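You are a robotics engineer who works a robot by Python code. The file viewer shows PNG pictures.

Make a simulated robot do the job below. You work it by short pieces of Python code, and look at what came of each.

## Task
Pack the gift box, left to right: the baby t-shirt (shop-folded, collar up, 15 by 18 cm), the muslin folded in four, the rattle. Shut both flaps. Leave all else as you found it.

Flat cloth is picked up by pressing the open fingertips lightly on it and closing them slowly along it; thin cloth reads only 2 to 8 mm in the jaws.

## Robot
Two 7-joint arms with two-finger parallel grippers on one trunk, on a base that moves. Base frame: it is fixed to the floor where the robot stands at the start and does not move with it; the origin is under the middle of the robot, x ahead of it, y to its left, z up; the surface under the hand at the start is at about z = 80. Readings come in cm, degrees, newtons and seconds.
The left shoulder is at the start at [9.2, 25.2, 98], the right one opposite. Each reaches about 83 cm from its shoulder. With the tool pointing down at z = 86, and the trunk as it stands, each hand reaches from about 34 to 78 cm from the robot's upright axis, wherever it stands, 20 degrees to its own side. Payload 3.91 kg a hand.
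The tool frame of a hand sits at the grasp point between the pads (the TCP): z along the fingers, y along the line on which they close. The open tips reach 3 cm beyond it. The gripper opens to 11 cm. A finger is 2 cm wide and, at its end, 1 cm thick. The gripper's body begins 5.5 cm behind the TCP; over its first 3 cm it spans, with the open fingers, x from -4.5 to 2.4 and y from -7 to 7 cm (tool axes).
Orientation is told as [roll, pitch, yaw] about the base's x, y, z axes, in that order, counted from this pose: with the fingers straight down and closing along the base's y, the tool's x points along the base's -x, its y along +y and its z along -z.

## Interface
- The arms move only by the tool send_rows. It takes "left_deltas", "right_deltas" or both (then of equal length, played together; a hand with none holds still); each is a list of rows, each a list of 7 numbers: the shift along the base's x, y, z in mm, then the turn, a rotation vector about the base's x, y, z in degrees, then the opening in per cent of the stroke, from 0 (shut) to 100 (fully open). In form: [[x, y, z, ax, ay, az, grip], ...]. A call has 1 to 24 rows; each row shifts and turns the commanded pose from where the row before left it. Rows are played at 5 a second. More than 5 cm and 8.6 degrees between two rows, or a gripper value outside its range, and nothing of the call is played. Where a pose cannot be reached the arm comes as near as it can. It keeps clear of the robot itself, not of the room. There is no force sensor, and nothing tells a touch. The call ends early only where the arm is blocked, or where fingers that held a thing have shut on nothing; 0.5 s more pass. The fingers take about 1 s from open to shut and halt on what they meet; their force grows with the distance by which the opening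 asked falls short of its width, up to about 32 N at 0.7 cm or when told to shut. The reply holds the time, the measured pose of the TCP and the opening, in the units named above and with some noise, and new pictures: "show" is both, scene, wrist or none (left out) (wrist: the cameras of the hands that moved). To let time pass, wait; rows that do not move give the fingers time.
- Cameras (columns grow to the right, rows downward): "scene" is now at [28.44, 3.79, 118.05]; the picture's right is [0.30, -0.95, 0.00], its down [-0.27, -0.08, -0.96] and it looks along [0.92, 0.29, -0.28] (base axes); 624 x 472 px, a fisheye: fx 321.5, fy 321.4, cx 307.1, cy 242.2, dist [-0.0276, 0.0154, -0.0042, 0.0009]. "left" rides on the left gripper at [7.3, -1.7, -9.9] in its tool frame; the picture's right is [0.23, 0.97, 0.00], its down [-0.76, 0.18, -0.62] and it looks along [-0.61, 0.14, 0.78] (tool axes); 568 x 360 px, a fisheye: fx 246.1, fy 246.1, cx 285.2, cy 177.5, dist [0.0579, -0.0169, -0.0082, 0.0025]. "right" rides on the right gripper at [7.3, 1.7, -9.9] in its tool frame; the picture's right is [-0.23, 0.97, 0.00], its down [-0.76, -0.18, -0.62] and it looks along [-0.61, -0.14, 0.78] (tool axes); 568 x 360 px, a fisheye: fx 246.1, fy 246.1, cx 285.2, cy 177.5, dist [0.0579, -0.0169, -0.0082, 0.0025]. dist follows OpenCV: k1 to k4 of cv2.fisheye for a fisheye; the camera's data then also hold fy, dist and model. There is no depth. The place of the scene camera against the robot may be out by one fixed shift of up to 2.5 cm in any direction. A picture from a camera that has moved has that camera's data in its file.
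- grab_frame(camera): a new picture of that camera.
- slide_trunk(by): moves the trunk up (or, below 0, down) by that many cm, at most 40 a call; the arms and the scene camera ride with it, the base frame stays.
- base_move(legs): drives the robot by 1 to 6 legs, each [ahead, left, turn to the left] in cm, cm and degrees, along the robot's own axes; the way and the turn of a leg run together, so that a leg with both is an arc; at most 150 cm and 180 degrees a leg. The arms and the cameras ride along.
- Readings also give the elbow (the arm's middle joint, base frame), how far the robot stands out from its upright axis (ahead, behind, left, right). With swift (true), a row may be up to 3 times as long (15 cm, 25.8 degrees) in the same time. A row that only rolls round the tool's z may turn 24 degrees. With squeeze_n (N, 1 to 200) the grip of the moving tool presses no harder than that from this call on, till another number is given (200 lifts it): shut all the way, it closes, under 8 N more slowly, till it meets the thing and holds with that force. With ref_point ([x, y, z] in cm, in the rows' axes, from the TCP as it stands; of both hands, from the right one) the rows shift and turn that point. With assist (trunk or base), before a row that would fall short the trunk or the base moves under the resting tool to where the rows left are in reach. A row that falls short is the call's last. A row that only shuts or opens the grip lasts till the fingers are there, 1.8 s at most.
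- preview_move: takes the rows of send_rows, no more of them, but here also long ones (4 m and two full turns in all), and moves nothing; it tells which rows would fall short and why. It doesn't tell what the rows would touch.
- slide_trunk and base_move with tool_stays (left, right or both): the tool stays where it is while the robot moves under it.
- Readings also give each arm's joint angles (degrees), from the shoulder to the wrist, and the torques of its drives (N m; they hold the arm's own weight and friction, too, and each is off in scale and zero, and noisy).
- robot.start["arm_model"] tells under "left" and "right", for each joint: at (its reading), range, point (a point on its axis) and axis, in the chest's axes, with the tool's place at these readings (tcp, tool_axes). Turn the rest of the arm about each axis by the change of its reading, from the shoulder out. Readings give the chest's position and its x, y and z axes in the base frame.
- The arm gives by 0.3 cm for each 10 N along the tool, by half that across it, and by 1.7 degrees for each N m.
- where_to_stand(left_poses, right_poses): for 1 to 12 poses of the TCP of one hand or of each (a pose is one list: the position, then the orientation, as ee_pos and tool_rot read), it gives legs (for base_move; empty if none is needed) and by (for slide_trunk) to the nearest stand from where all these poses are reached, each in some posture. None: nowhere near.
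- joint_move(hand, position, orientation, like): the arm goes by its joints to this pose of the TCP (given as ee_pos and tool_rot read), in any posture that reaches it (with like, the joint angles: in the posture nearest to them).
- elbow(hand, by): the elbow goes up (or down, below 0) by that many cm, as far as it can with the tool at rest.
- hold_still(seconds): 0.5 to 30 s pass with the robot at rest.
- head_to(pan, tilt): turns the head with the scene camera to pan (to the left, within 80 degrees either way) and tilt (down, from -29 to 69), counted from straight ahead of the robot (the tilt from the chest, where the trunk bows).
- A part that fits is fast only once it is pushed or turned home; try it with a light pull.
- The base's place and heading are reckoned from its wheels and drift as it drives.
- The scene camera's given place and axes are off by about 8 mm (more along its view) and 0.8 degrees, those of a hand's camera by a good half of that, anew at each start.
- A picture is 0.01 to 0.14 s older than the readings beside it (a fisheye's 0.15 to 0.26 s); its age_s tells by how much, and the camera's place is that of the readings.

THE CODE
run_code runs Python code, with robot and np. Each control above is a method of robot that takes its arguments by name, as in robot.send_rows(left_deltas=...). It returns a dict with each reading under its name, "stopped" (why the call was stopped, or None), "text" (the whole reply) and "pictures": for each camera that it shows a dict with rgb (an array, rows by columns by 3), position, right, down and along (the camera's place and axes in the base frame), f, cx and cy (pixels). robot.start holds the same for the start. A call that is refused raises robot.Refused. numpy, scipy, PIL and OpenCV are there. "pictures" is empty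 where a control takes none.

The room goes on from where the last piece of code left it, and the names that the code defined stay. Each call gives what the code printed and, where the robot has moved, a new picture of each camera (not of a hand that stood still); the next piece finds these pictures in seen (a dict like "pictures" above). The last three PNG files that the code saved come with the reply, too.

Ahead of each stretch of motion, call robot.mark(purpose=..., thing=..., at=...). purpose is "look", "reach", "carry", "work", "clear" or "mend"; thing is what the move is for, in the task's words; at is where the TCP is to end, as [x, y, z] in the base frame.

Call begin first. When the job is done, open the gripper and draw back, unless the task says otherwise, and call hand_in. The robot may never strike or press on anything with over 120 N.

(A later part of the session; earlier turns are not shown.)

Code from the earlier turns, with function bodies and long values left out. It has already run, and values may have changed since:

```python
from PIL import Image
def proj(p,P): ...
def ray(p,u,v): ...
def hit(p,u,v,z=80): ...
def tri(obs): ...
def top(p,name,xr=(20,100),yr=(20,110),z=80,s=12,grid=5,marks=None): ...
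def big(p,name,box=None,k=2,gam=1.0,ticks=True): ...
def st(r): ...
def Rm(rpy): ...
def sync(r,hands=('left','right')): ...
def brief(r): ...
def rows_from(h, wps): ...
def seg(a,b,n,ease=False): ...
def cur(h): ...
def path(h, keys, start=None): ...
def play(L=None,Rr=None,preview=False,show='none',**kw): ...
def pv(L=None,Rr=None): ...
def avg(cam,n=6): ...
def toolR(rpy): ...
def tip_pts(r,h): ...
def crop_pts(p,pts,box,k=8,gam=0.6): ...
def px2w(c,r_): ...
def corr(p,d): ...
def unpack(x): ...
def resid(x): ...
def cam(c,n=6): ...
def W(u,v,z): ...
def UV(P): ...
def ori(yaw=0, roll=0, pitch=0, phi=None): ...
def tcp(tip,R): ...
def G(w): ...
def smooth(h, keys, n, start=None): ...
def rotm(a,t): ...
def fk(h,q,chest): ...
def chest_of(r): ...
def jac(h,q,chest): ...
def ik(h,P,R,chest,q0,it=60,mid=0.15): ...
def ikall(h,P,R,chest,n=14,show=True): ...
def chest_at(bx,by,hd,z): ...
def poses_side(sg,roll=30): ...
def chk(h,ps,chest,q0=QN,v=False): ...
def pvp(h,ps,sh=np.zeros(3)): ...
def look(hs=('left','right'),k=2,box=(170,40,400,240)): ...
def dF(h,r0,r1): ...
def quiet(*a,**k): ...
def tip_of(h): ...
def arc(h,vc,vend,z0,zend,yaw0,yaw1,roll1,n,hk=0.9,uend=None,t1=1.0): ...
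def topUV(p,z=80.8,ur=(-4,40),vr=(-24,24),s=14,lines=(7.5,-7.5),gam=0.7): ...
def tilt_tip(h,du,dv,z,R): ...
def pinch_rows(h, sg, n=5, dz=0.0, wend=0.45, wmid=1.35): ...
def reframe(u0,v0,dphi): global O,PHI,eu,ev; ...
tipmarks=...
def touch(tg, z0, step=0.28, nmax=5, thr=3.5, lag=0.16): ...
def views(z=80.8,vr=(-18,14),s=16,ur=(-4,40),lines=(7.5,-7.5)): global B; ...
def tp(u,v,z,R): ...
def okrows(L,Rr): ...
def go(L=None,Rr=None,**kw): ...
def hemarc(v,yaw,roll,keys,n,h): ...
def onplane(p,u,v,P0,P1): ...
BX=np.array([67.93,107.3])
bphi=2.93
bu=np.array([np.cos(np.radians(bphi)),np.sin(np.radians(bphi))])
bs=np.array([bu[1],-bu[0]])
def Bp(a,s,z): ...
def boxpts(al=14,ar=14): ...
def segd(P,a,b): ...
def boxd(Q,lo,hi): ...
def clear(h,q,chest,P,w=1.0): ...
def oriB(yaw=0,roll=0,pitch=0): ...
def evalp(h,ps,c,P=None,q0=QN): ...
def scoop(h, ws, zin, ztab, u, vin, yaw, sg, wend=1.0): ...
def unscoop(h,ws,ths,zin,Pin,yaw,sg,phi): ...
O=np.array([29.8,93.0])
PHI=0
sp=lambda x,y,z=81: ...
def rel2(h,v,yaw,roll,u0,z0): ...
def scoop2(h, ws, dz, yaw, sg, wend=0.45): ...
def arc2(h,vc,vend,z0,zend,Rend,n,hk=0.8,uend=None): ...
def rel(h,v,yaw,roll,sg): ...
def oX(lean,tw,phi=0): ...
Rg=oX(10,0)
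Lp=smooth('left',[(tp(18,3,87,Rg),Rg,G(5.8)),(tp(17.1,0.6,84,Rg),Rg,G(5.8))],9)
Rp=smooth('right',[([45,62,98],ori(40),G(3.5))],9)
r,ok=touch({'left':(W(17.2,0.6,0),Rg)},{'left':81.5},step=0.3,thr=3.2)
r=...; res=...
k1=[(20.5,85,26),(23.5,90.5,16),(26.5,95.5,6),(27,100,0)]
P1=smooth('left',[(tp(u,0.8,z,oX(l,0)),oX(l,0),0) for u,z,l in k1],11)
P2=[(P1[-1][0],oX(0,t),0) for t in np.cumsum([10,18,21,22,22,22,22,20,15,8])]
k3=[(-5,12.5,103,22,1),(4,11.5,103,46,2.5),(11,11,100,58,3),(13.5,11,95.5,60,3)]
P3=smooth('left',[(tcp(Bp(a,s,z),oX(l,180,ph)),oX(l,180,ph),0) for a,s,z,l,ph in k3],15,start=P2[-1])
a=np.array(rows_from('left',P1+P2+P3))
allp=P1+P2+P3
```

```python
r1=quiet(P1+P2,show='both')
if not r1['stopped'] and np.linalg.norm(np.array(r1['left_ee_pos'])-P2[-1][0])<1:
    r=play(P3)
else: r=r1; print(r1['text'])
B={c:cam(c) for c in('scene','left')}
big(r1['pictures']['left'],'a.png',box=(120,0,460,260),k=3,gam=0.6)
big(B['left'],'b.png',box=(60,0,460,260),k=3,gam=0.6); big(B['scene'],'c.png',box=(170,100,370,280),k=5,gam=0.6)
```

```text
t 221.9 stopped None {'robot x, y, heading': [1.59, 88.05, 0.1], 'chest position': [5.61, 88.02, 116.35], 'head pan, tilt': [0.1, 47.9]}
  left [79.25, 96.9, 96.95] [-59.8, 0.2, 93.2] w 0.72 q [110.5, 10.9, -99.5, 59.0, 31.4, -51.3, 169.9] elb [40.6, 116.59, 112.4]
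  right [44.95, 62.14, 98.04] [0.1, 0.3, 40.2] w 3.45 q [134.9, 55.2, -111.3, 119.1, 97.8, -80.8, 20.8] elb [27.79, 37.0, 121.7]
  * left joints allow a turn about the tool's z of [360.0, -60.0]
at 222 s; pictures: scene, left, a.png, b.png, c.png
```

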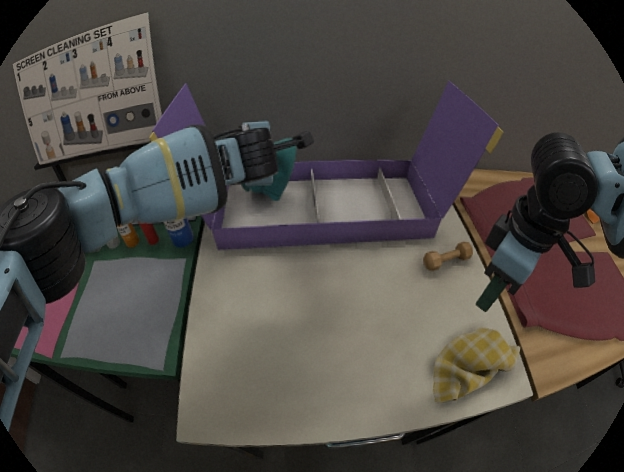

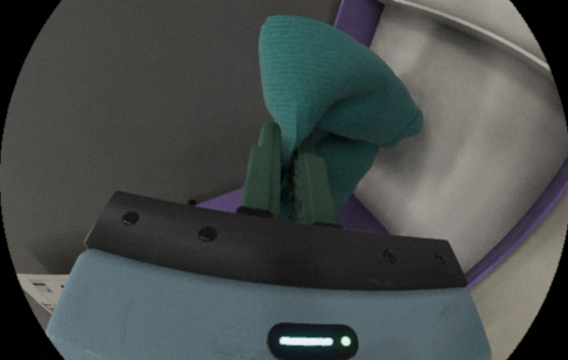

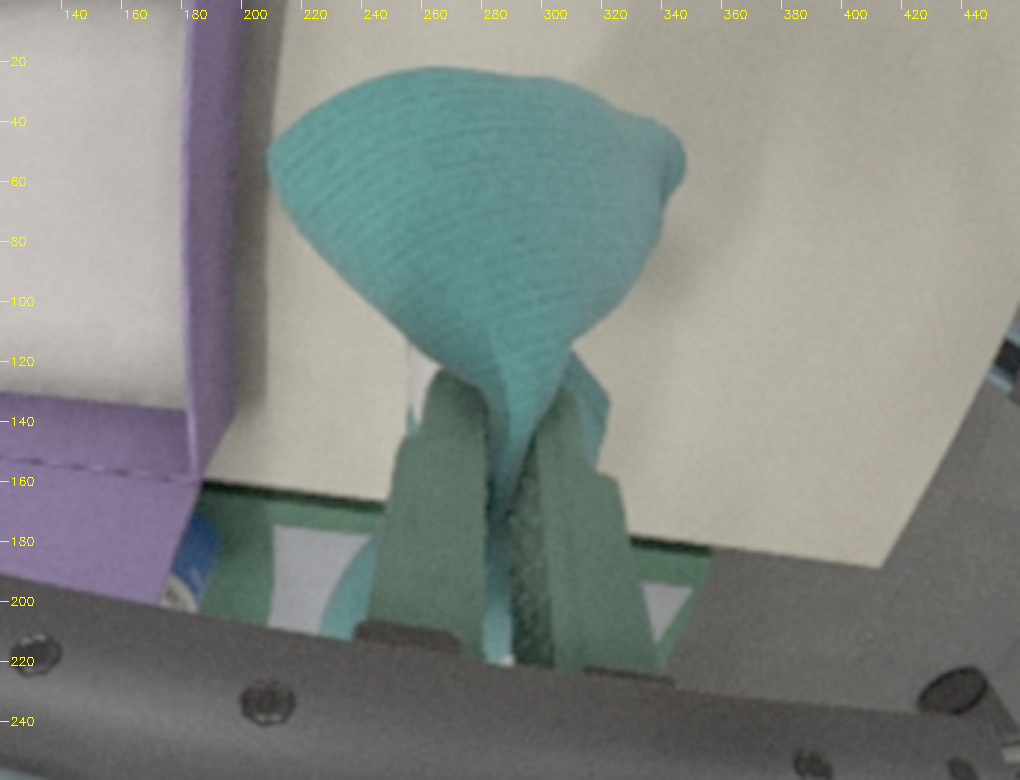

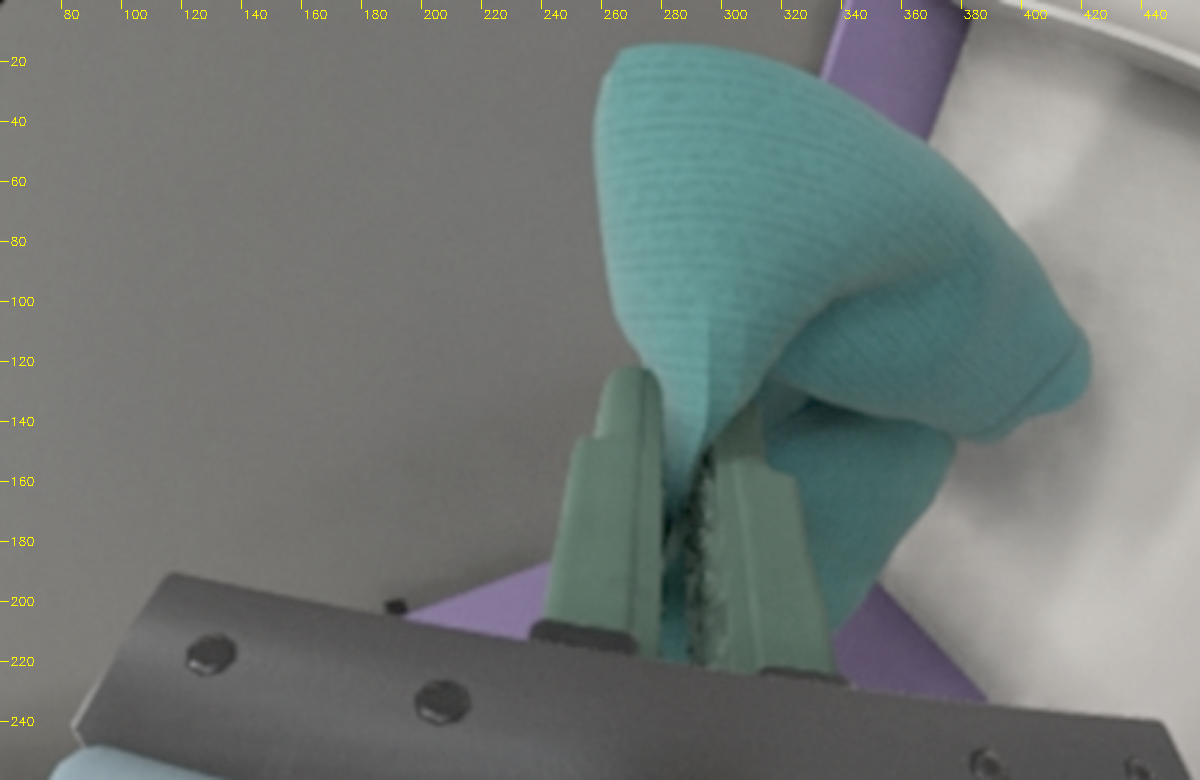

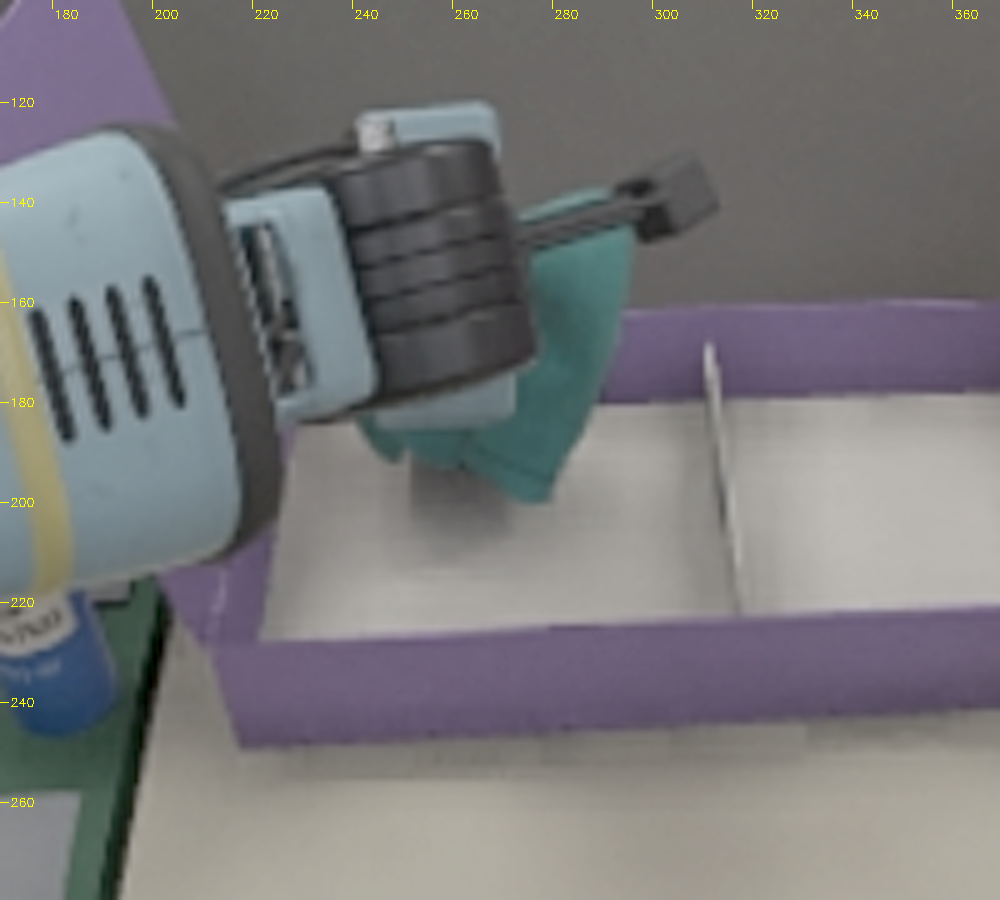

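```python
def inB(P): return np.array([(P[:2]-BX)@bu,(P[:2]-BX)@bs,P[2]]).round(1)
for nm,a_,b_ in(('top right',(292,139),(268,18)),('hem right',(278,199),(422,118)),('hem right b',(272,199),(390,146)),('left low',(248,191),(376,150)),('mid',(262,192),(376,146))):
    X,e=tri([(B['scene'],*a_),(B['left'],*b_)]); print(nm,inB(X),e)
print('tip',inB(tip_of('left')))
big(cam('scene',10),'c.png',box=(225,130,305,215),k=11,gam=0.6)
```

```text
top right [16.9 17.2 96. ] [0.25 0.25]
hem right [11.9 13.3 82.8] [0.07 0.07]
hem right b [12.1 10.9 83.8] [1.35 1.35]
left low [15.6  6.6 82.2] [0.82 0.82]
mid [13.9  9.3 84. ] [0.5 0.5]
tip [13.5 11.  95.5]
at 224 s; pictures: c.png
```

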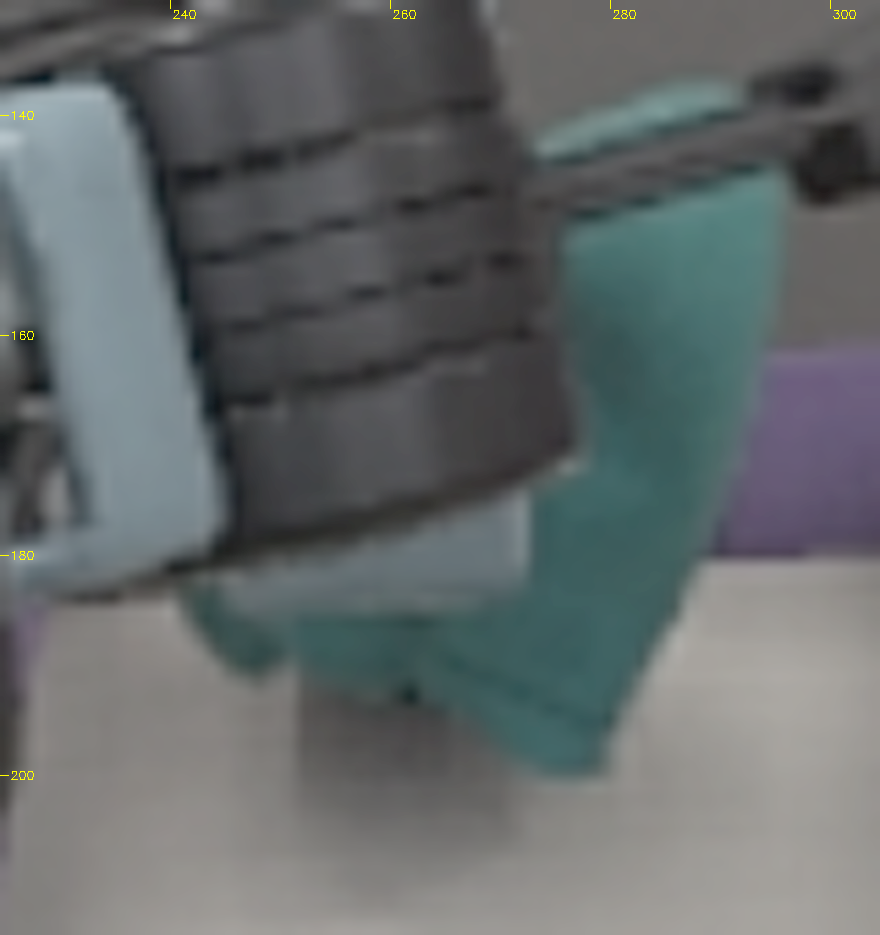

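```python
def XB(a,s,z,l): R=oX(l,180,3); return (tcp(Bp(a,s,z),R),R)
lay=[XB(13.5,11,95.5,60),XB(19.5,11,95.5,30),XB(19,11,93,30),XB(13,11,89.5,38),XB(6.5,11,82.5,30),XB(5.5,11,82.5,8)]
spread=[(tcp(Bp(15,11,82),oriB(0,0,-20)),oriB(0,0,-20))]
for stand in((9.4,80,0),(9.4,79,-8),(9.4,78,-15)):
    c=chest_at(*stand,116.4); q=r['left_joint angles']; print(stand)
    for P_,R_ in lay+spread:
        q,e,ea,m=ik('left',P_,R_,c,q); print('  ',q.round(0),round(e,1),round(m),clear('left',q,c,boxpts()))
```

```text
(9.4, 80, 0)
   [ 88.  30. -66.  91.  14. -68. 154.] 0.0 18 ('fore', np.float64(7.1))
   [106.  10. -65.  42.  51. -72. 122.] 0.0 33 ('fore', np.float64(5.7))
   [103.  11. -66.  44.  50. -71. 124.] 0.0 34 ('fore', np.float64(5.1))
   [ 93.  25. -68.  77.  38. -72. 143.] 0.0 29 ('fore', np.float64(4.9))
   [ 83.  27. -66.  85.  37. -77. 145.] 0.0 27 ('fing', np.float64(1.8))
   [ 92.  20. -67.  65.  59. -87. 133.] 0.0 28 ('fing', np.float64(2.9))
   [ 99.  11. -78.  39.  63. -66.  34.] 0.0 34 ('fore', np.float64(4.2))
(9.4, 79, -8)
   [ 84.  43. -63. 101.  15. -70. 158.] 0.0 14 ('fore', np.float64(6.5))
   [101.  28. -63.  61.  50. -78. 129.] 0.0 37 ('fore', np.float64(3.2))
   [ 98.  29. -63.  62.  49. -76. 130.] 0.0 39 ('fore', np.float64(2.9))
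   [ 86.  38. -61.  88.  37. -76. 145.] 0.0 27 ('fore', np.float64(4.1))
   [ 75.  39. -57.  95.  36. -80. 147.] 0.0 25 ('fing', np.float64(1.8))
   [ 86.  35. -62.  78.  59. -90. 137.] 0.0 25 ('fore', np.float64(2.9))
   [ 95.  29. -76.  59.  60. -70.  42.] 0.0 45 ('fore', np.float64(2.1))
(9.4, 78, -15)
   [ 80.  57. -61. 109.  16. -71. 163.] 0.0 9 ('fore', np.float64(6.0))
   [ 98.  42. -61.  72.  52. -80. 133.] 0.0 35 ('fore', np.float64(1.8))
   [ 95.  43. -62.  74.  51. -77. 134.] 0.0 38 ('fore', np.float64(1.7))
   [ 80.  51. -57.  97.  38. -76. 148.] 0.0 24 ('fore', np.float64(3.6))
   [ 67.  50. -49. 103.  37. -80. 149.] 0.0 23 ('fing', np.float64(1.8))
   [ 80.  47. -56.  87.  60. -90. 140.] 0.0 25 ('fore', np.float64(2.3))
   [ 90.  43. -70.  71.  58. -72.  46.] 0.0 43 ('fore', np.float64(1.0))
at 224 s; pictures: none, as the robot has not moved
```

```python
r=robot.base_move(legs=[[8.0,-7.8,-1]],tool_stays='left'); brief(r); sync(r)
P_,R_=XB(19.3,11,96,32)
Lp=smooth('left',[(P_,R_,0)],7)
print(clear('left',r['left_joint angles'],chest_of(r),boxpts()))
res=go(Lp)
if res:
    r=res; print(clear('left',r['left_joint angles'],chest_of(r),boxpts()))
    B={c:cam(c) for c in('scene','left')}
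    big(B['left'],'b.png',box=(100,0,500,260),k=3,gam=0.6); big(B['scene'],'c.png',box=(130,100,330,300),k=5,gam=0.6)
```

```text
t 227.0 stopped None {'robot x, y, heading': [9.41, 80.17, -1.1], 'chest position': [13.47, 80.3, 116.34], 'head pan, tilt': [0.1, 47.9]}
  left [79.23, 96.96, 97.02] [-60.0, 0.2, 93.0] w 0.72 q [106.2, 34.1, -92.9, 92.2, 22.3, -62.9, 173.0] elb [45.1, 120.98, 110.9]
  right [52.27, 53.63, 98.07] [0.1, 0.3, 39.0] w 3.45 q [134.9, 55.2, -111.3, 119.1, 97.8, -80.8, 20.8] elb [34.59, 28.91, 121.69]
('fore', np.float64(6.7))
t 229.1 stopped None {'robot x, y, heading': [9.41, 80.17, -1.1], 'chest position': [13.48, 80.32, 116.31], 'head pan, tilt': [0.1, 47.9]}
  left [86.18, 97.19, 98.51] [-32.0, 0.0, 92.8] w 0.72 q [110.0, 15.5, -79.2, 47.9, 60.7, -68.0, 128.8] elb [48.71, 110.81, 113.19]
  right [52.27, 53.66, 98.07] [0.1, 0.3, 39.0] w 3.45 q [135.0, 55.2, -111.2, 119.1, 97.9, -80.8, 20.8] elb [34.59, 28.91, 121.69]
  * left joints allow a turn about the tool's z of [300.0, -50.0]
('fore', np.float64(5.1))
at 229 s; pictures: scene, right, left, b.png, c.png
```

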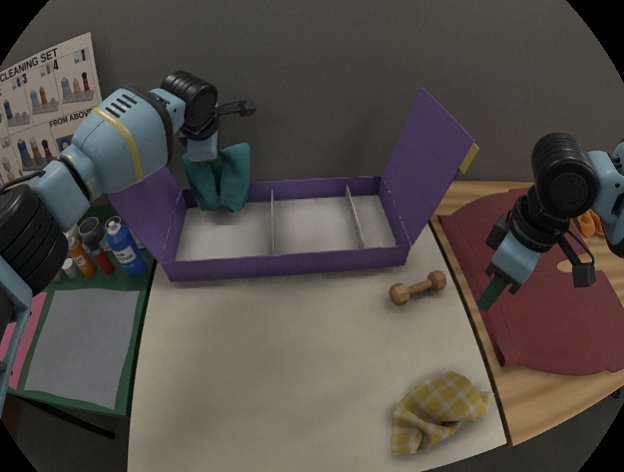

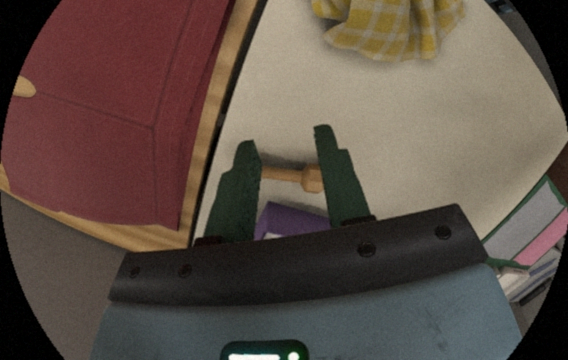

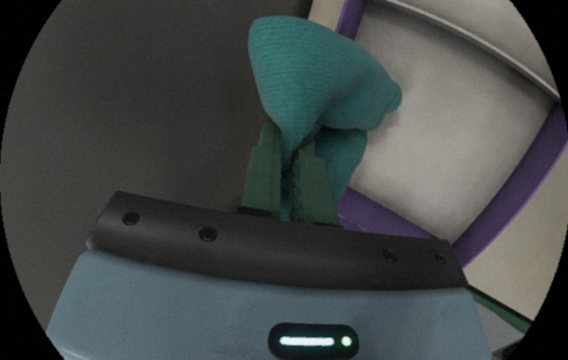

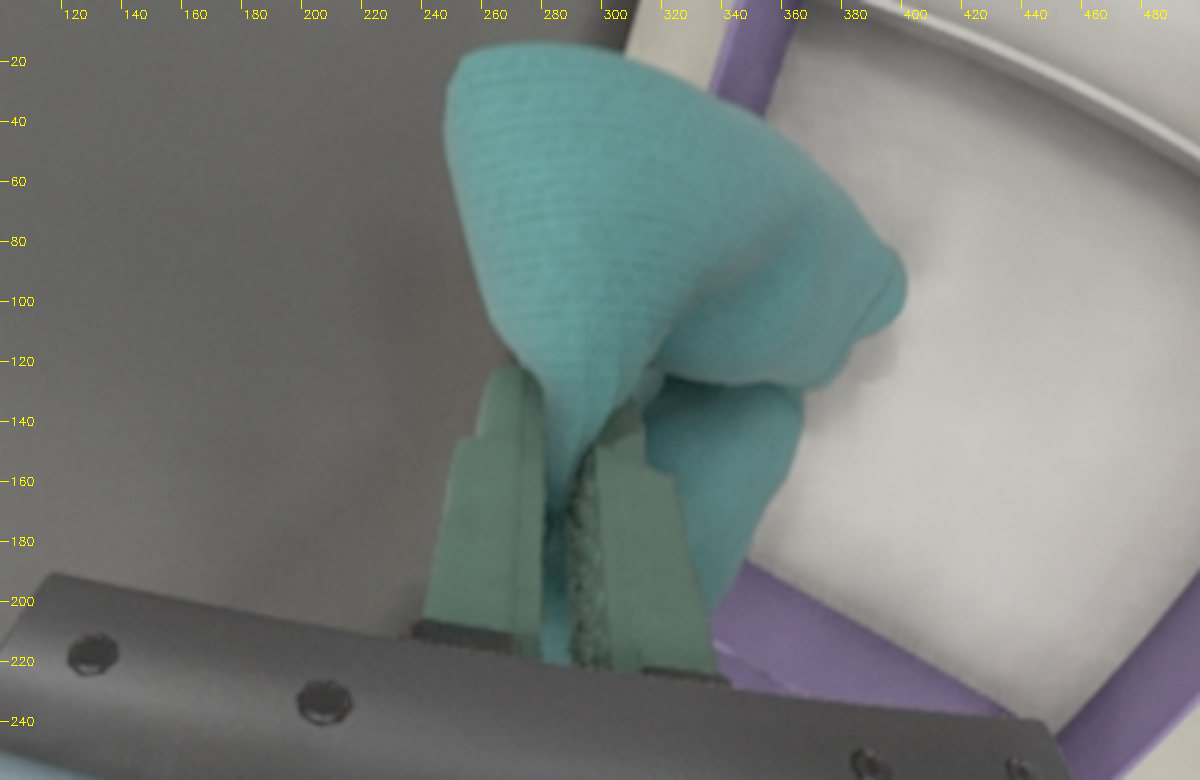

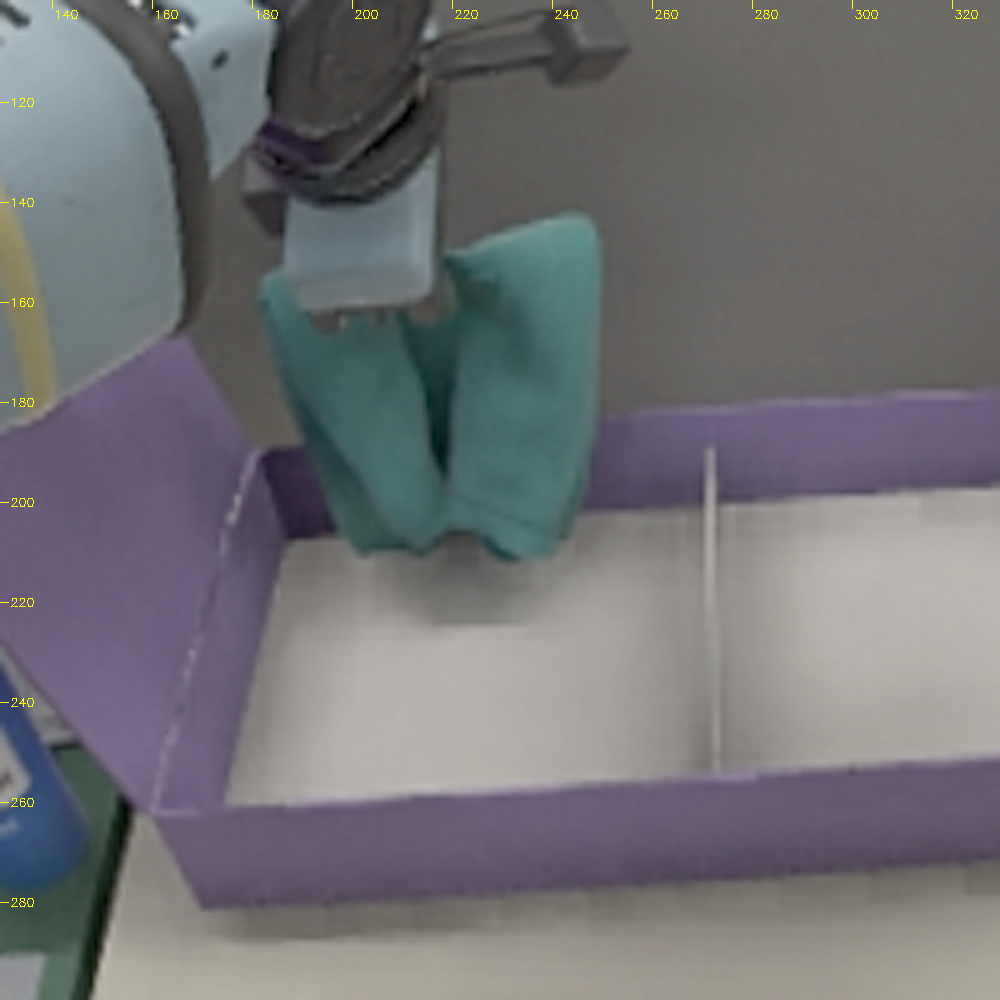

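```python
ks=[(17.5,94,33),(13,90.5,36),(8.7,86,34),(6.0,82.8,28)]
Lp=smooth('left',[(*XB(a,11,z,l),0) for a,z,l in ks],16)
print(evalp('left',[w[:2] for w in Lp[3::4]],chest_of(r),q0=r['left_joint angles']))
res=go(Lp)
if res:
    r=res; print(clear('left',r['left_joint angles'],chest_of(r),boxpts()))
    B={c:cam(c) for c in('scene','left')}
    big(B['left'],'b.png',box=(60,0,460,260),k=3,gam=0.6); big(B['scene'],'c.png',box=(130,130,330,300),k=5,gam=0.6)
```

```text
33 fore 4.0 | 24 fore 4.6 | 23 body 3.6 | 26 fing 1.7
t 234.2 stopped None {'robot x, y, heading': [9.41, 80.17, -1.1], 'chest position': [13.47, 80.28, 116.37], 'head pan, tilt': [0.1, 47.9]}
  left [73.07, 96.53, 85.43] [-28.2, 0.2, 92.8] w 0.72 q [96.8, 31.6, -85.9, 86.0, 49.6, -69.7, 154.8] elb [44.61, 119.7, 106.41]
  right [52.28, 53.62, 98.06] [0.1, 0.3, 39.0] w 3.45 q [134.8, 55.2, -111.3, 119.0, 97.8, -80.7, 20.8] elb [34.6, 28.91, 121.8]
  * left joints allow a turn about the tool's z of [350.0, -80.0]
('fing', np.float64(1.7))
at 234 s; pictures: scene, left, b.png, c.png
```

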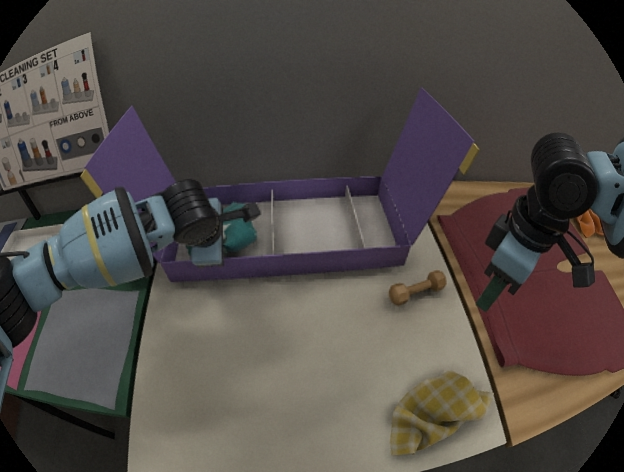

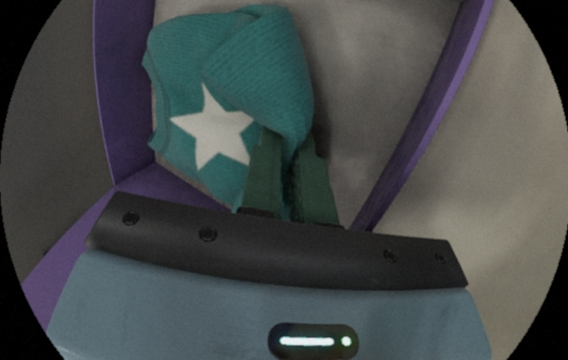

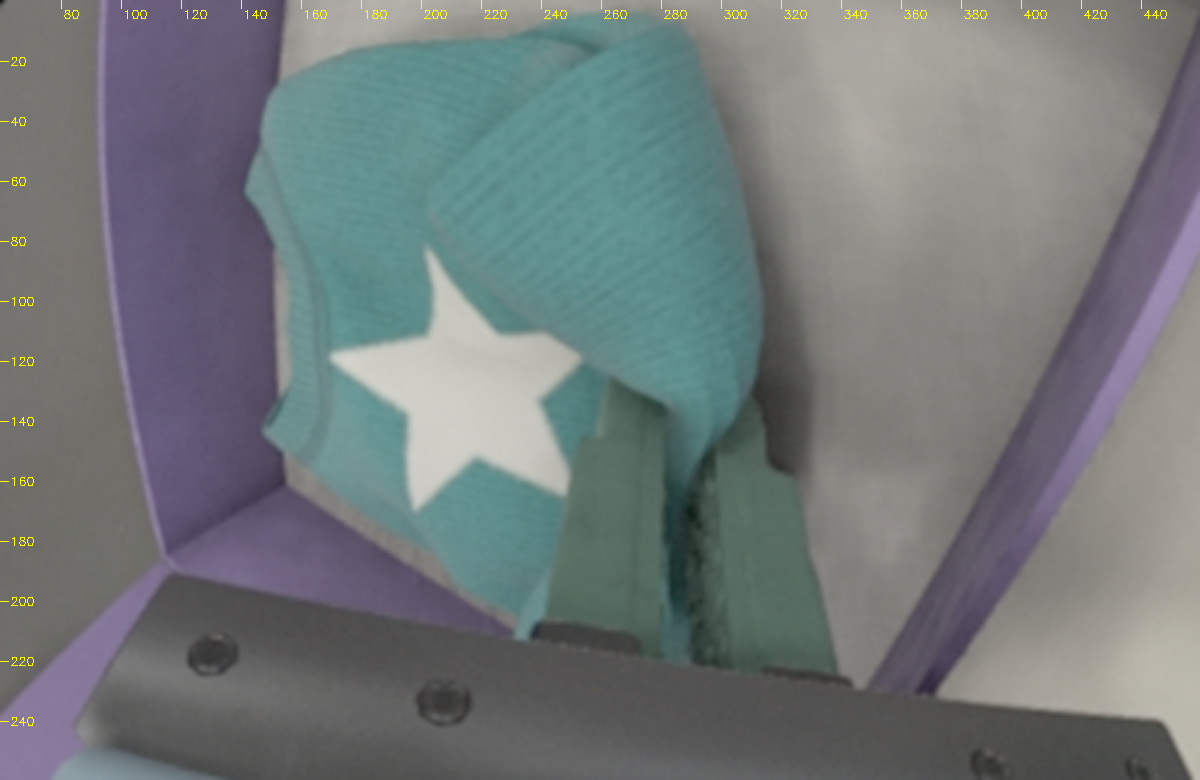

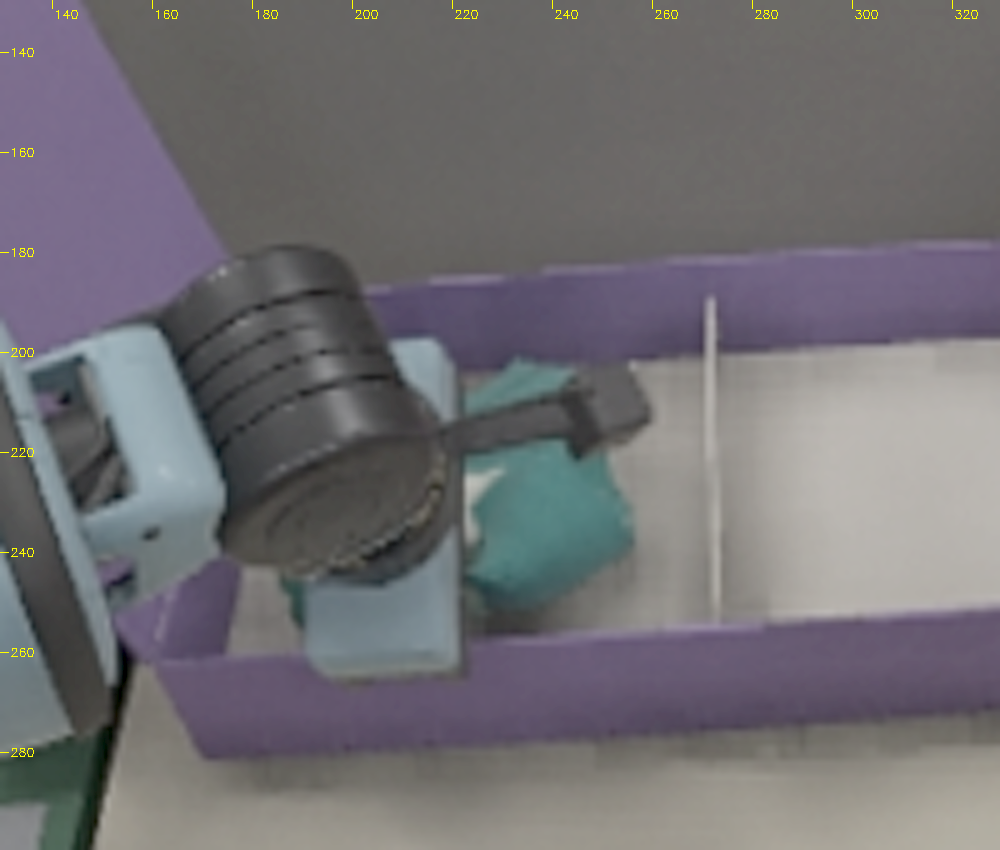

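```python
for nm,a_,b_ in(('collar R',(233,202),(142,63)),('star tip',(230,224),(202,82)),('right edge',(256,236),(268,5))):
    X,e=tri([(B['scene'],*a_),(B['left'],*b_)]); print(nm,inB(X),e)
def useB():
    global O,PHI
    O=BX.copy(); PHI=bphi; reframe(0,0,0)     # u = depth from the front wall, v = -s
useB()
Image.fromarray(np.hstack([topUV(B[c],81.5,(-3,26),(-25,3),24,lines=(0,-21.8)) for c in('scene','left')])).save('a.png')
```

```text
collar R [17.3 13.  84.7] [0.13 0.13]
star tip [14.  11.8 81.4] [0.24 0.24]
right edge [10.2 18.  80.6] [0.15 0.15]
at 234 s; pictures: a.png
```

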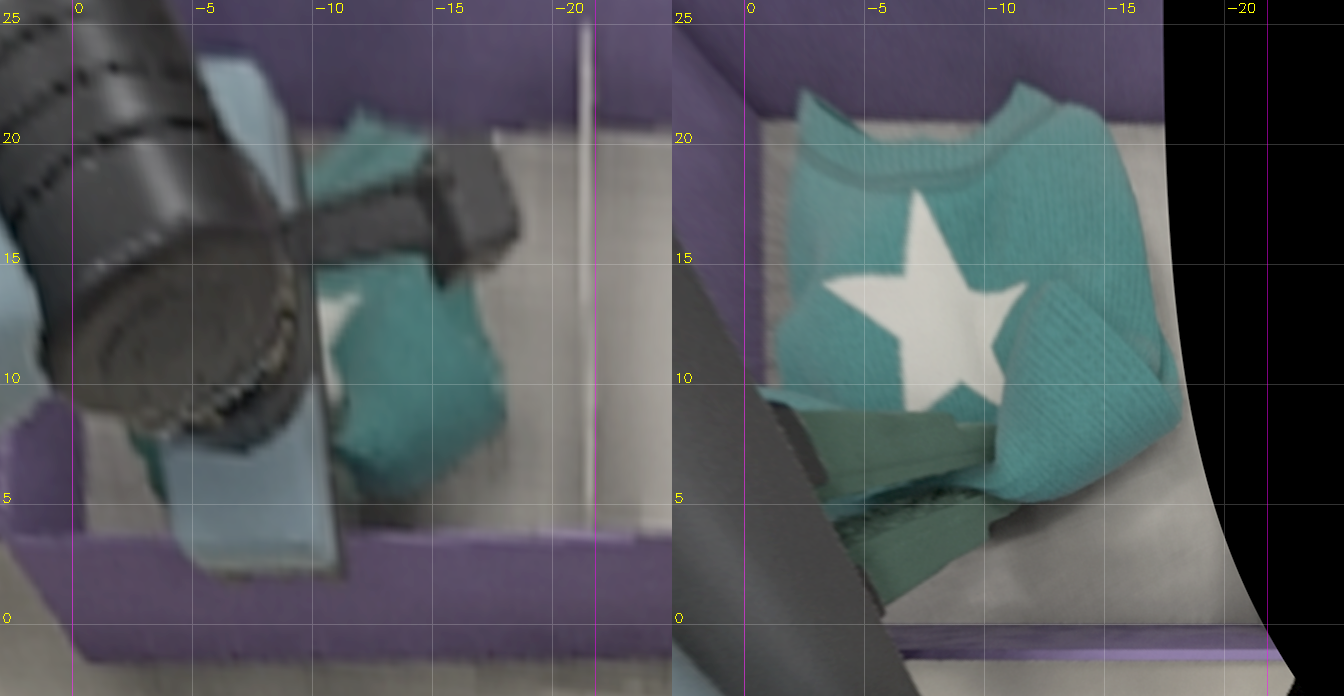

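```python
def XR(afar,z,l,w):
    R=oX(l,180,3); far=Bp(afar,11,z); d=R.apply([0,1,0]); d=d if d@np.r_[bu,0]>0 else -d
    return (tcp(far-d*w/2,R),R,G(w))
Lp=[XR(6.3,83.0,22,1.6),XR(6.3,83.0,15,2.3),XR(6.2,83.1,9,3.0),XR(6.1,83.4,5,3.2),XR(5.6,84.6,5,3.2),XR(5,86,7,3.2),XR(4.5,88,10,3.2),XR(4,91,14,3.2),XR(3.5,94,18,3.2)]
robot.mark(purpose="clear",thing="the folded baby t-shirt",at=Lp[-1][0].tolist())
c=chest_of(r); q=r['left_joint angles']; P=boxpts()-np.r_[0.5*bu,0]
for w_ in Lp:
    q,*_=ik('left',w_[0],w_[1],c,q); print(clear('left',q,c,P,w=w_[2]*0.11),end=' ')
res=go(Lp)
if res:
    r=res; B={c:cam(c) for c in('scene','left')}
    big(B['left'],'b.png',box=(60,0,460,260),k=3,gam=0.6); big(B['scene'],'c.png',box=(130,130,330,300),k=5,gam=0.6)
```

```text
('fing', np.float64(2.0)) ('fing', np.float64(2.0)) ('fing', np.float64(1.6)) ('fing', np.float64(1.6)) ('fing', np.float64(1.2)) ('fing', np.float64(0.7)) ('fing', np.float64(1.1)) ('fing', np.float64(3.8)) ('fing', np.float64(6.5)) t 237.0 stopped None {'robot x, y, heading': [9.41, 80.17, -1.1], 'chest position': [13.48, 80.29, 116.32], 'head pan, tilt': [0.1, 47.9]}
  left [69.55, 96.39, 96.32] [-18.1, 0.2, 92.8] w 3.27 q [107.4, 33.8, -81.0, 92.2, 68.0, -86.1, 151.6] elb [45.29, 120.9, 112.09]
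  right [52.27, 53.62, 98.05] [0.1, 0.3, 39.0] w 3.45 q [134.9, 55.2, -111.3, 119.1, 97.8, -80.8, 20.8] elb [34.62, 28.88, 121.69]
  * left joints allow a turn about the tool's z of [320.0, -20.0]
at 237 s; pictures: scene, left, b.png, c.png
```

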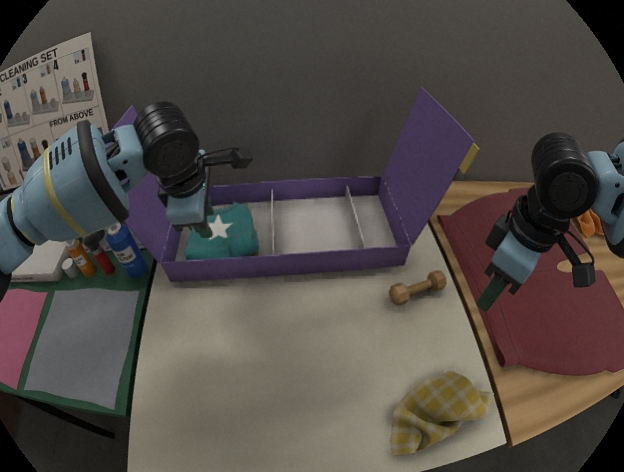

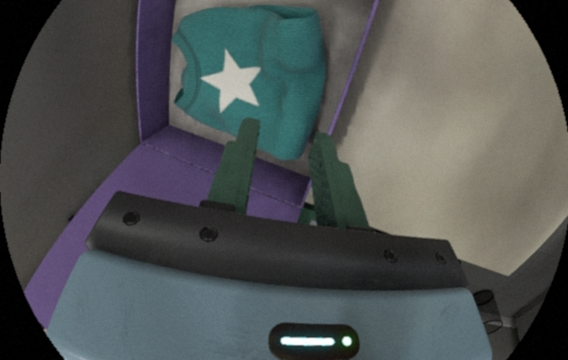

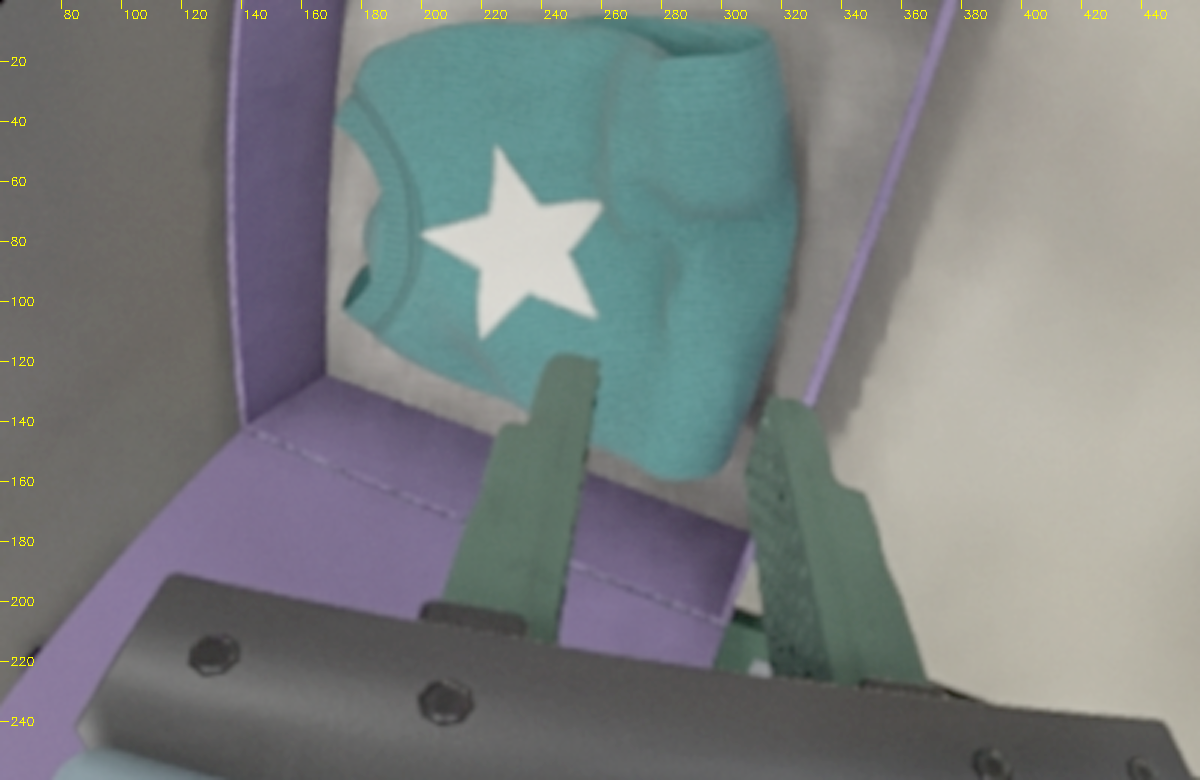

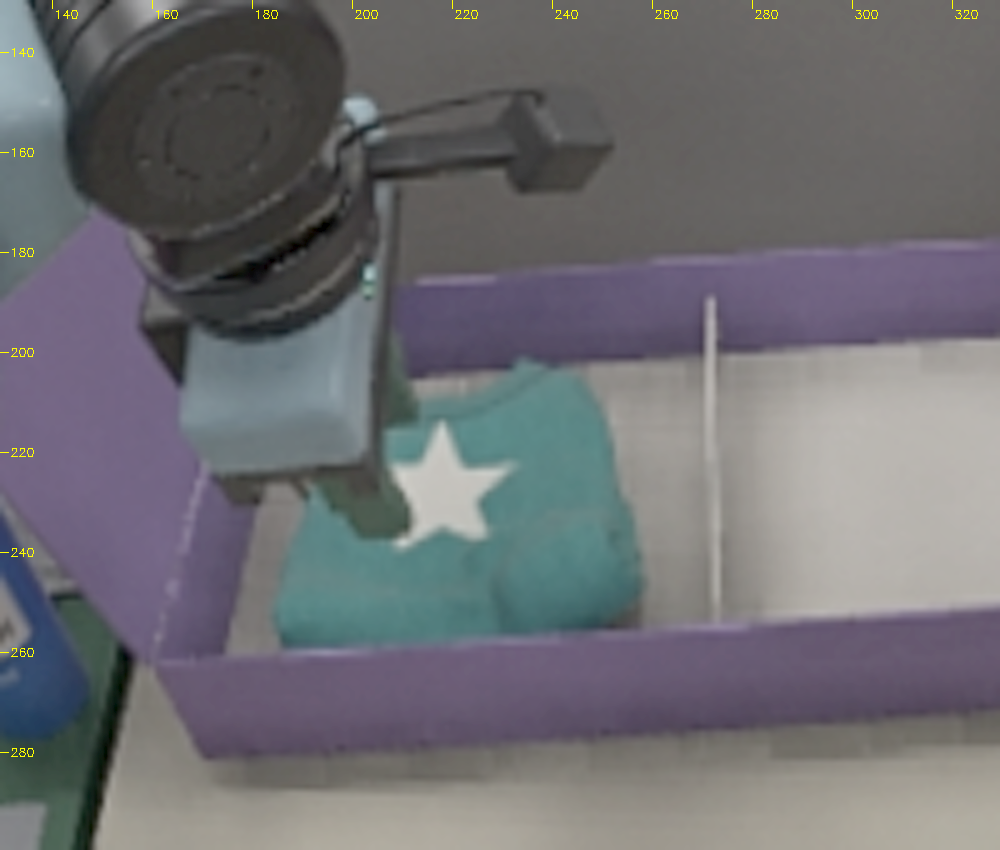

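```python
import inspect
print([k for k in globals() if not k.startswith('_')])
S=cam('scene',4); Lc=cam('left',4); Rc=cam('right',4)
from PIL import Image
Image.fromarray(S['rgb'].astype(np.uint8)).resize((1248,944),Image.LANCZOS).save('s.png')
Image.fromarray(Lc['rgb'].astype(np.uint8)).resize((1136,720),Image.LANCZOS).save('l.png')
Image.fromarray(Rc['rgb'].astype(np.uint8)).resize((1136,720),Image.LANCZOS).save('r.png')
```

```text
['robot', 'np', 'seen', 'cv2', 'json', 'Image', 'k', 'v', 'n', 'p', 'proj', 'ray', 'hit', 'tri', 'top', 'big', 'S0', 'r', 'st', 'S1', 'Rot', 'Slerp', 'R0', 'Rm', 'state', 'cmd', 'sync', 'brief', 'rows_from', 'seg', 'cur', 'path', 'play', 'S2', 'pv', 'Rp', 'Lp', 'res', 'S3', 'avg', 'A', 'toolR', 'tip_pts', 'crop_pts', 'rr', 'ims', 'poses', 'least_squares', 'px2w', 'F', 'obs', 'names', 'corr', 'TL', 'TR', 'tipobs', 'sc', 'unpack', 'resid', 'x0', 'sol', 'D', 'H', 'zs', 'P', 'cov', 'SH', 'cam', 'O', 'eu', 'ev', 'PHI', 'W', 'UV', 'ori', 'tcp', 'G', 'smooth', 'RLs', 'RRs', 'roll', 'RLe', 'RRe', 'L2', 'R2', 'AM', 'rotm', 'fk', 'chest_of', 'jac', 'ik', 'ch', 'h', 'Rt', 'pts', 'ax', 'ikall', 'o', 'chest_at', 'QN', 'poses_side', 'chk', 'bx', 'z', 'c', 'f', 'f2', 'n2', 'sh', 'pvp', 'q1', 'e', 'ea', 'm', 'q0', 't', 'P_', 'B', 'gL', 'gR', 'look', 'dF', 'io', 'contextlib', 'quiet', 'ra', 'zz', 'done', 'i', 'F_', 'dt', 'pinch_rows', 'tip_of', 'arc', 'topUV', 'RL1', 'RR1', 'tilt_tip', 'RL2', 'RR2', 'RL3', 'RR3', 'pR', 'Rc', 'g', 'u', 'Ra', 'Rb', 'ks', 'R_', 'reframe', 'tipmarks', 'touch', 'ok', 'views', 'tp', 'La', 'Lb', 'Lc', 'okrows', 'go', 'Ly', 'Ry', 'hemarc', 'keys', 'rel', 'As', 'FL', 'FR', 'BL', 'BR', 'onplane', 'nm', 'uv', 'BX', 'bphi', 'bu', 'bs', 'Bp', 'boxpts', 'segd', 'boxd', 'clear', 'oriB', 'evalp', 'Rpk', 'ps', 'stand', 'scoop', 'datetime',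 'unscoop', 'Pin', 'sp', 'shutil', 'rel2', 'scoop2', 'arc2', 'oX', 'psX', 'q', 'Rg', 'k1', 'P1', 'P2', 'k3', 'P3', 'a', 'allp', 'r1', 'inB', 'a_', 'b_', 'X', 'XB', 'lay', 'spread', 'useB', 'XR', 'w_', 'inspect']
at 237 s; pictures: s.png, l.png, r.png
```

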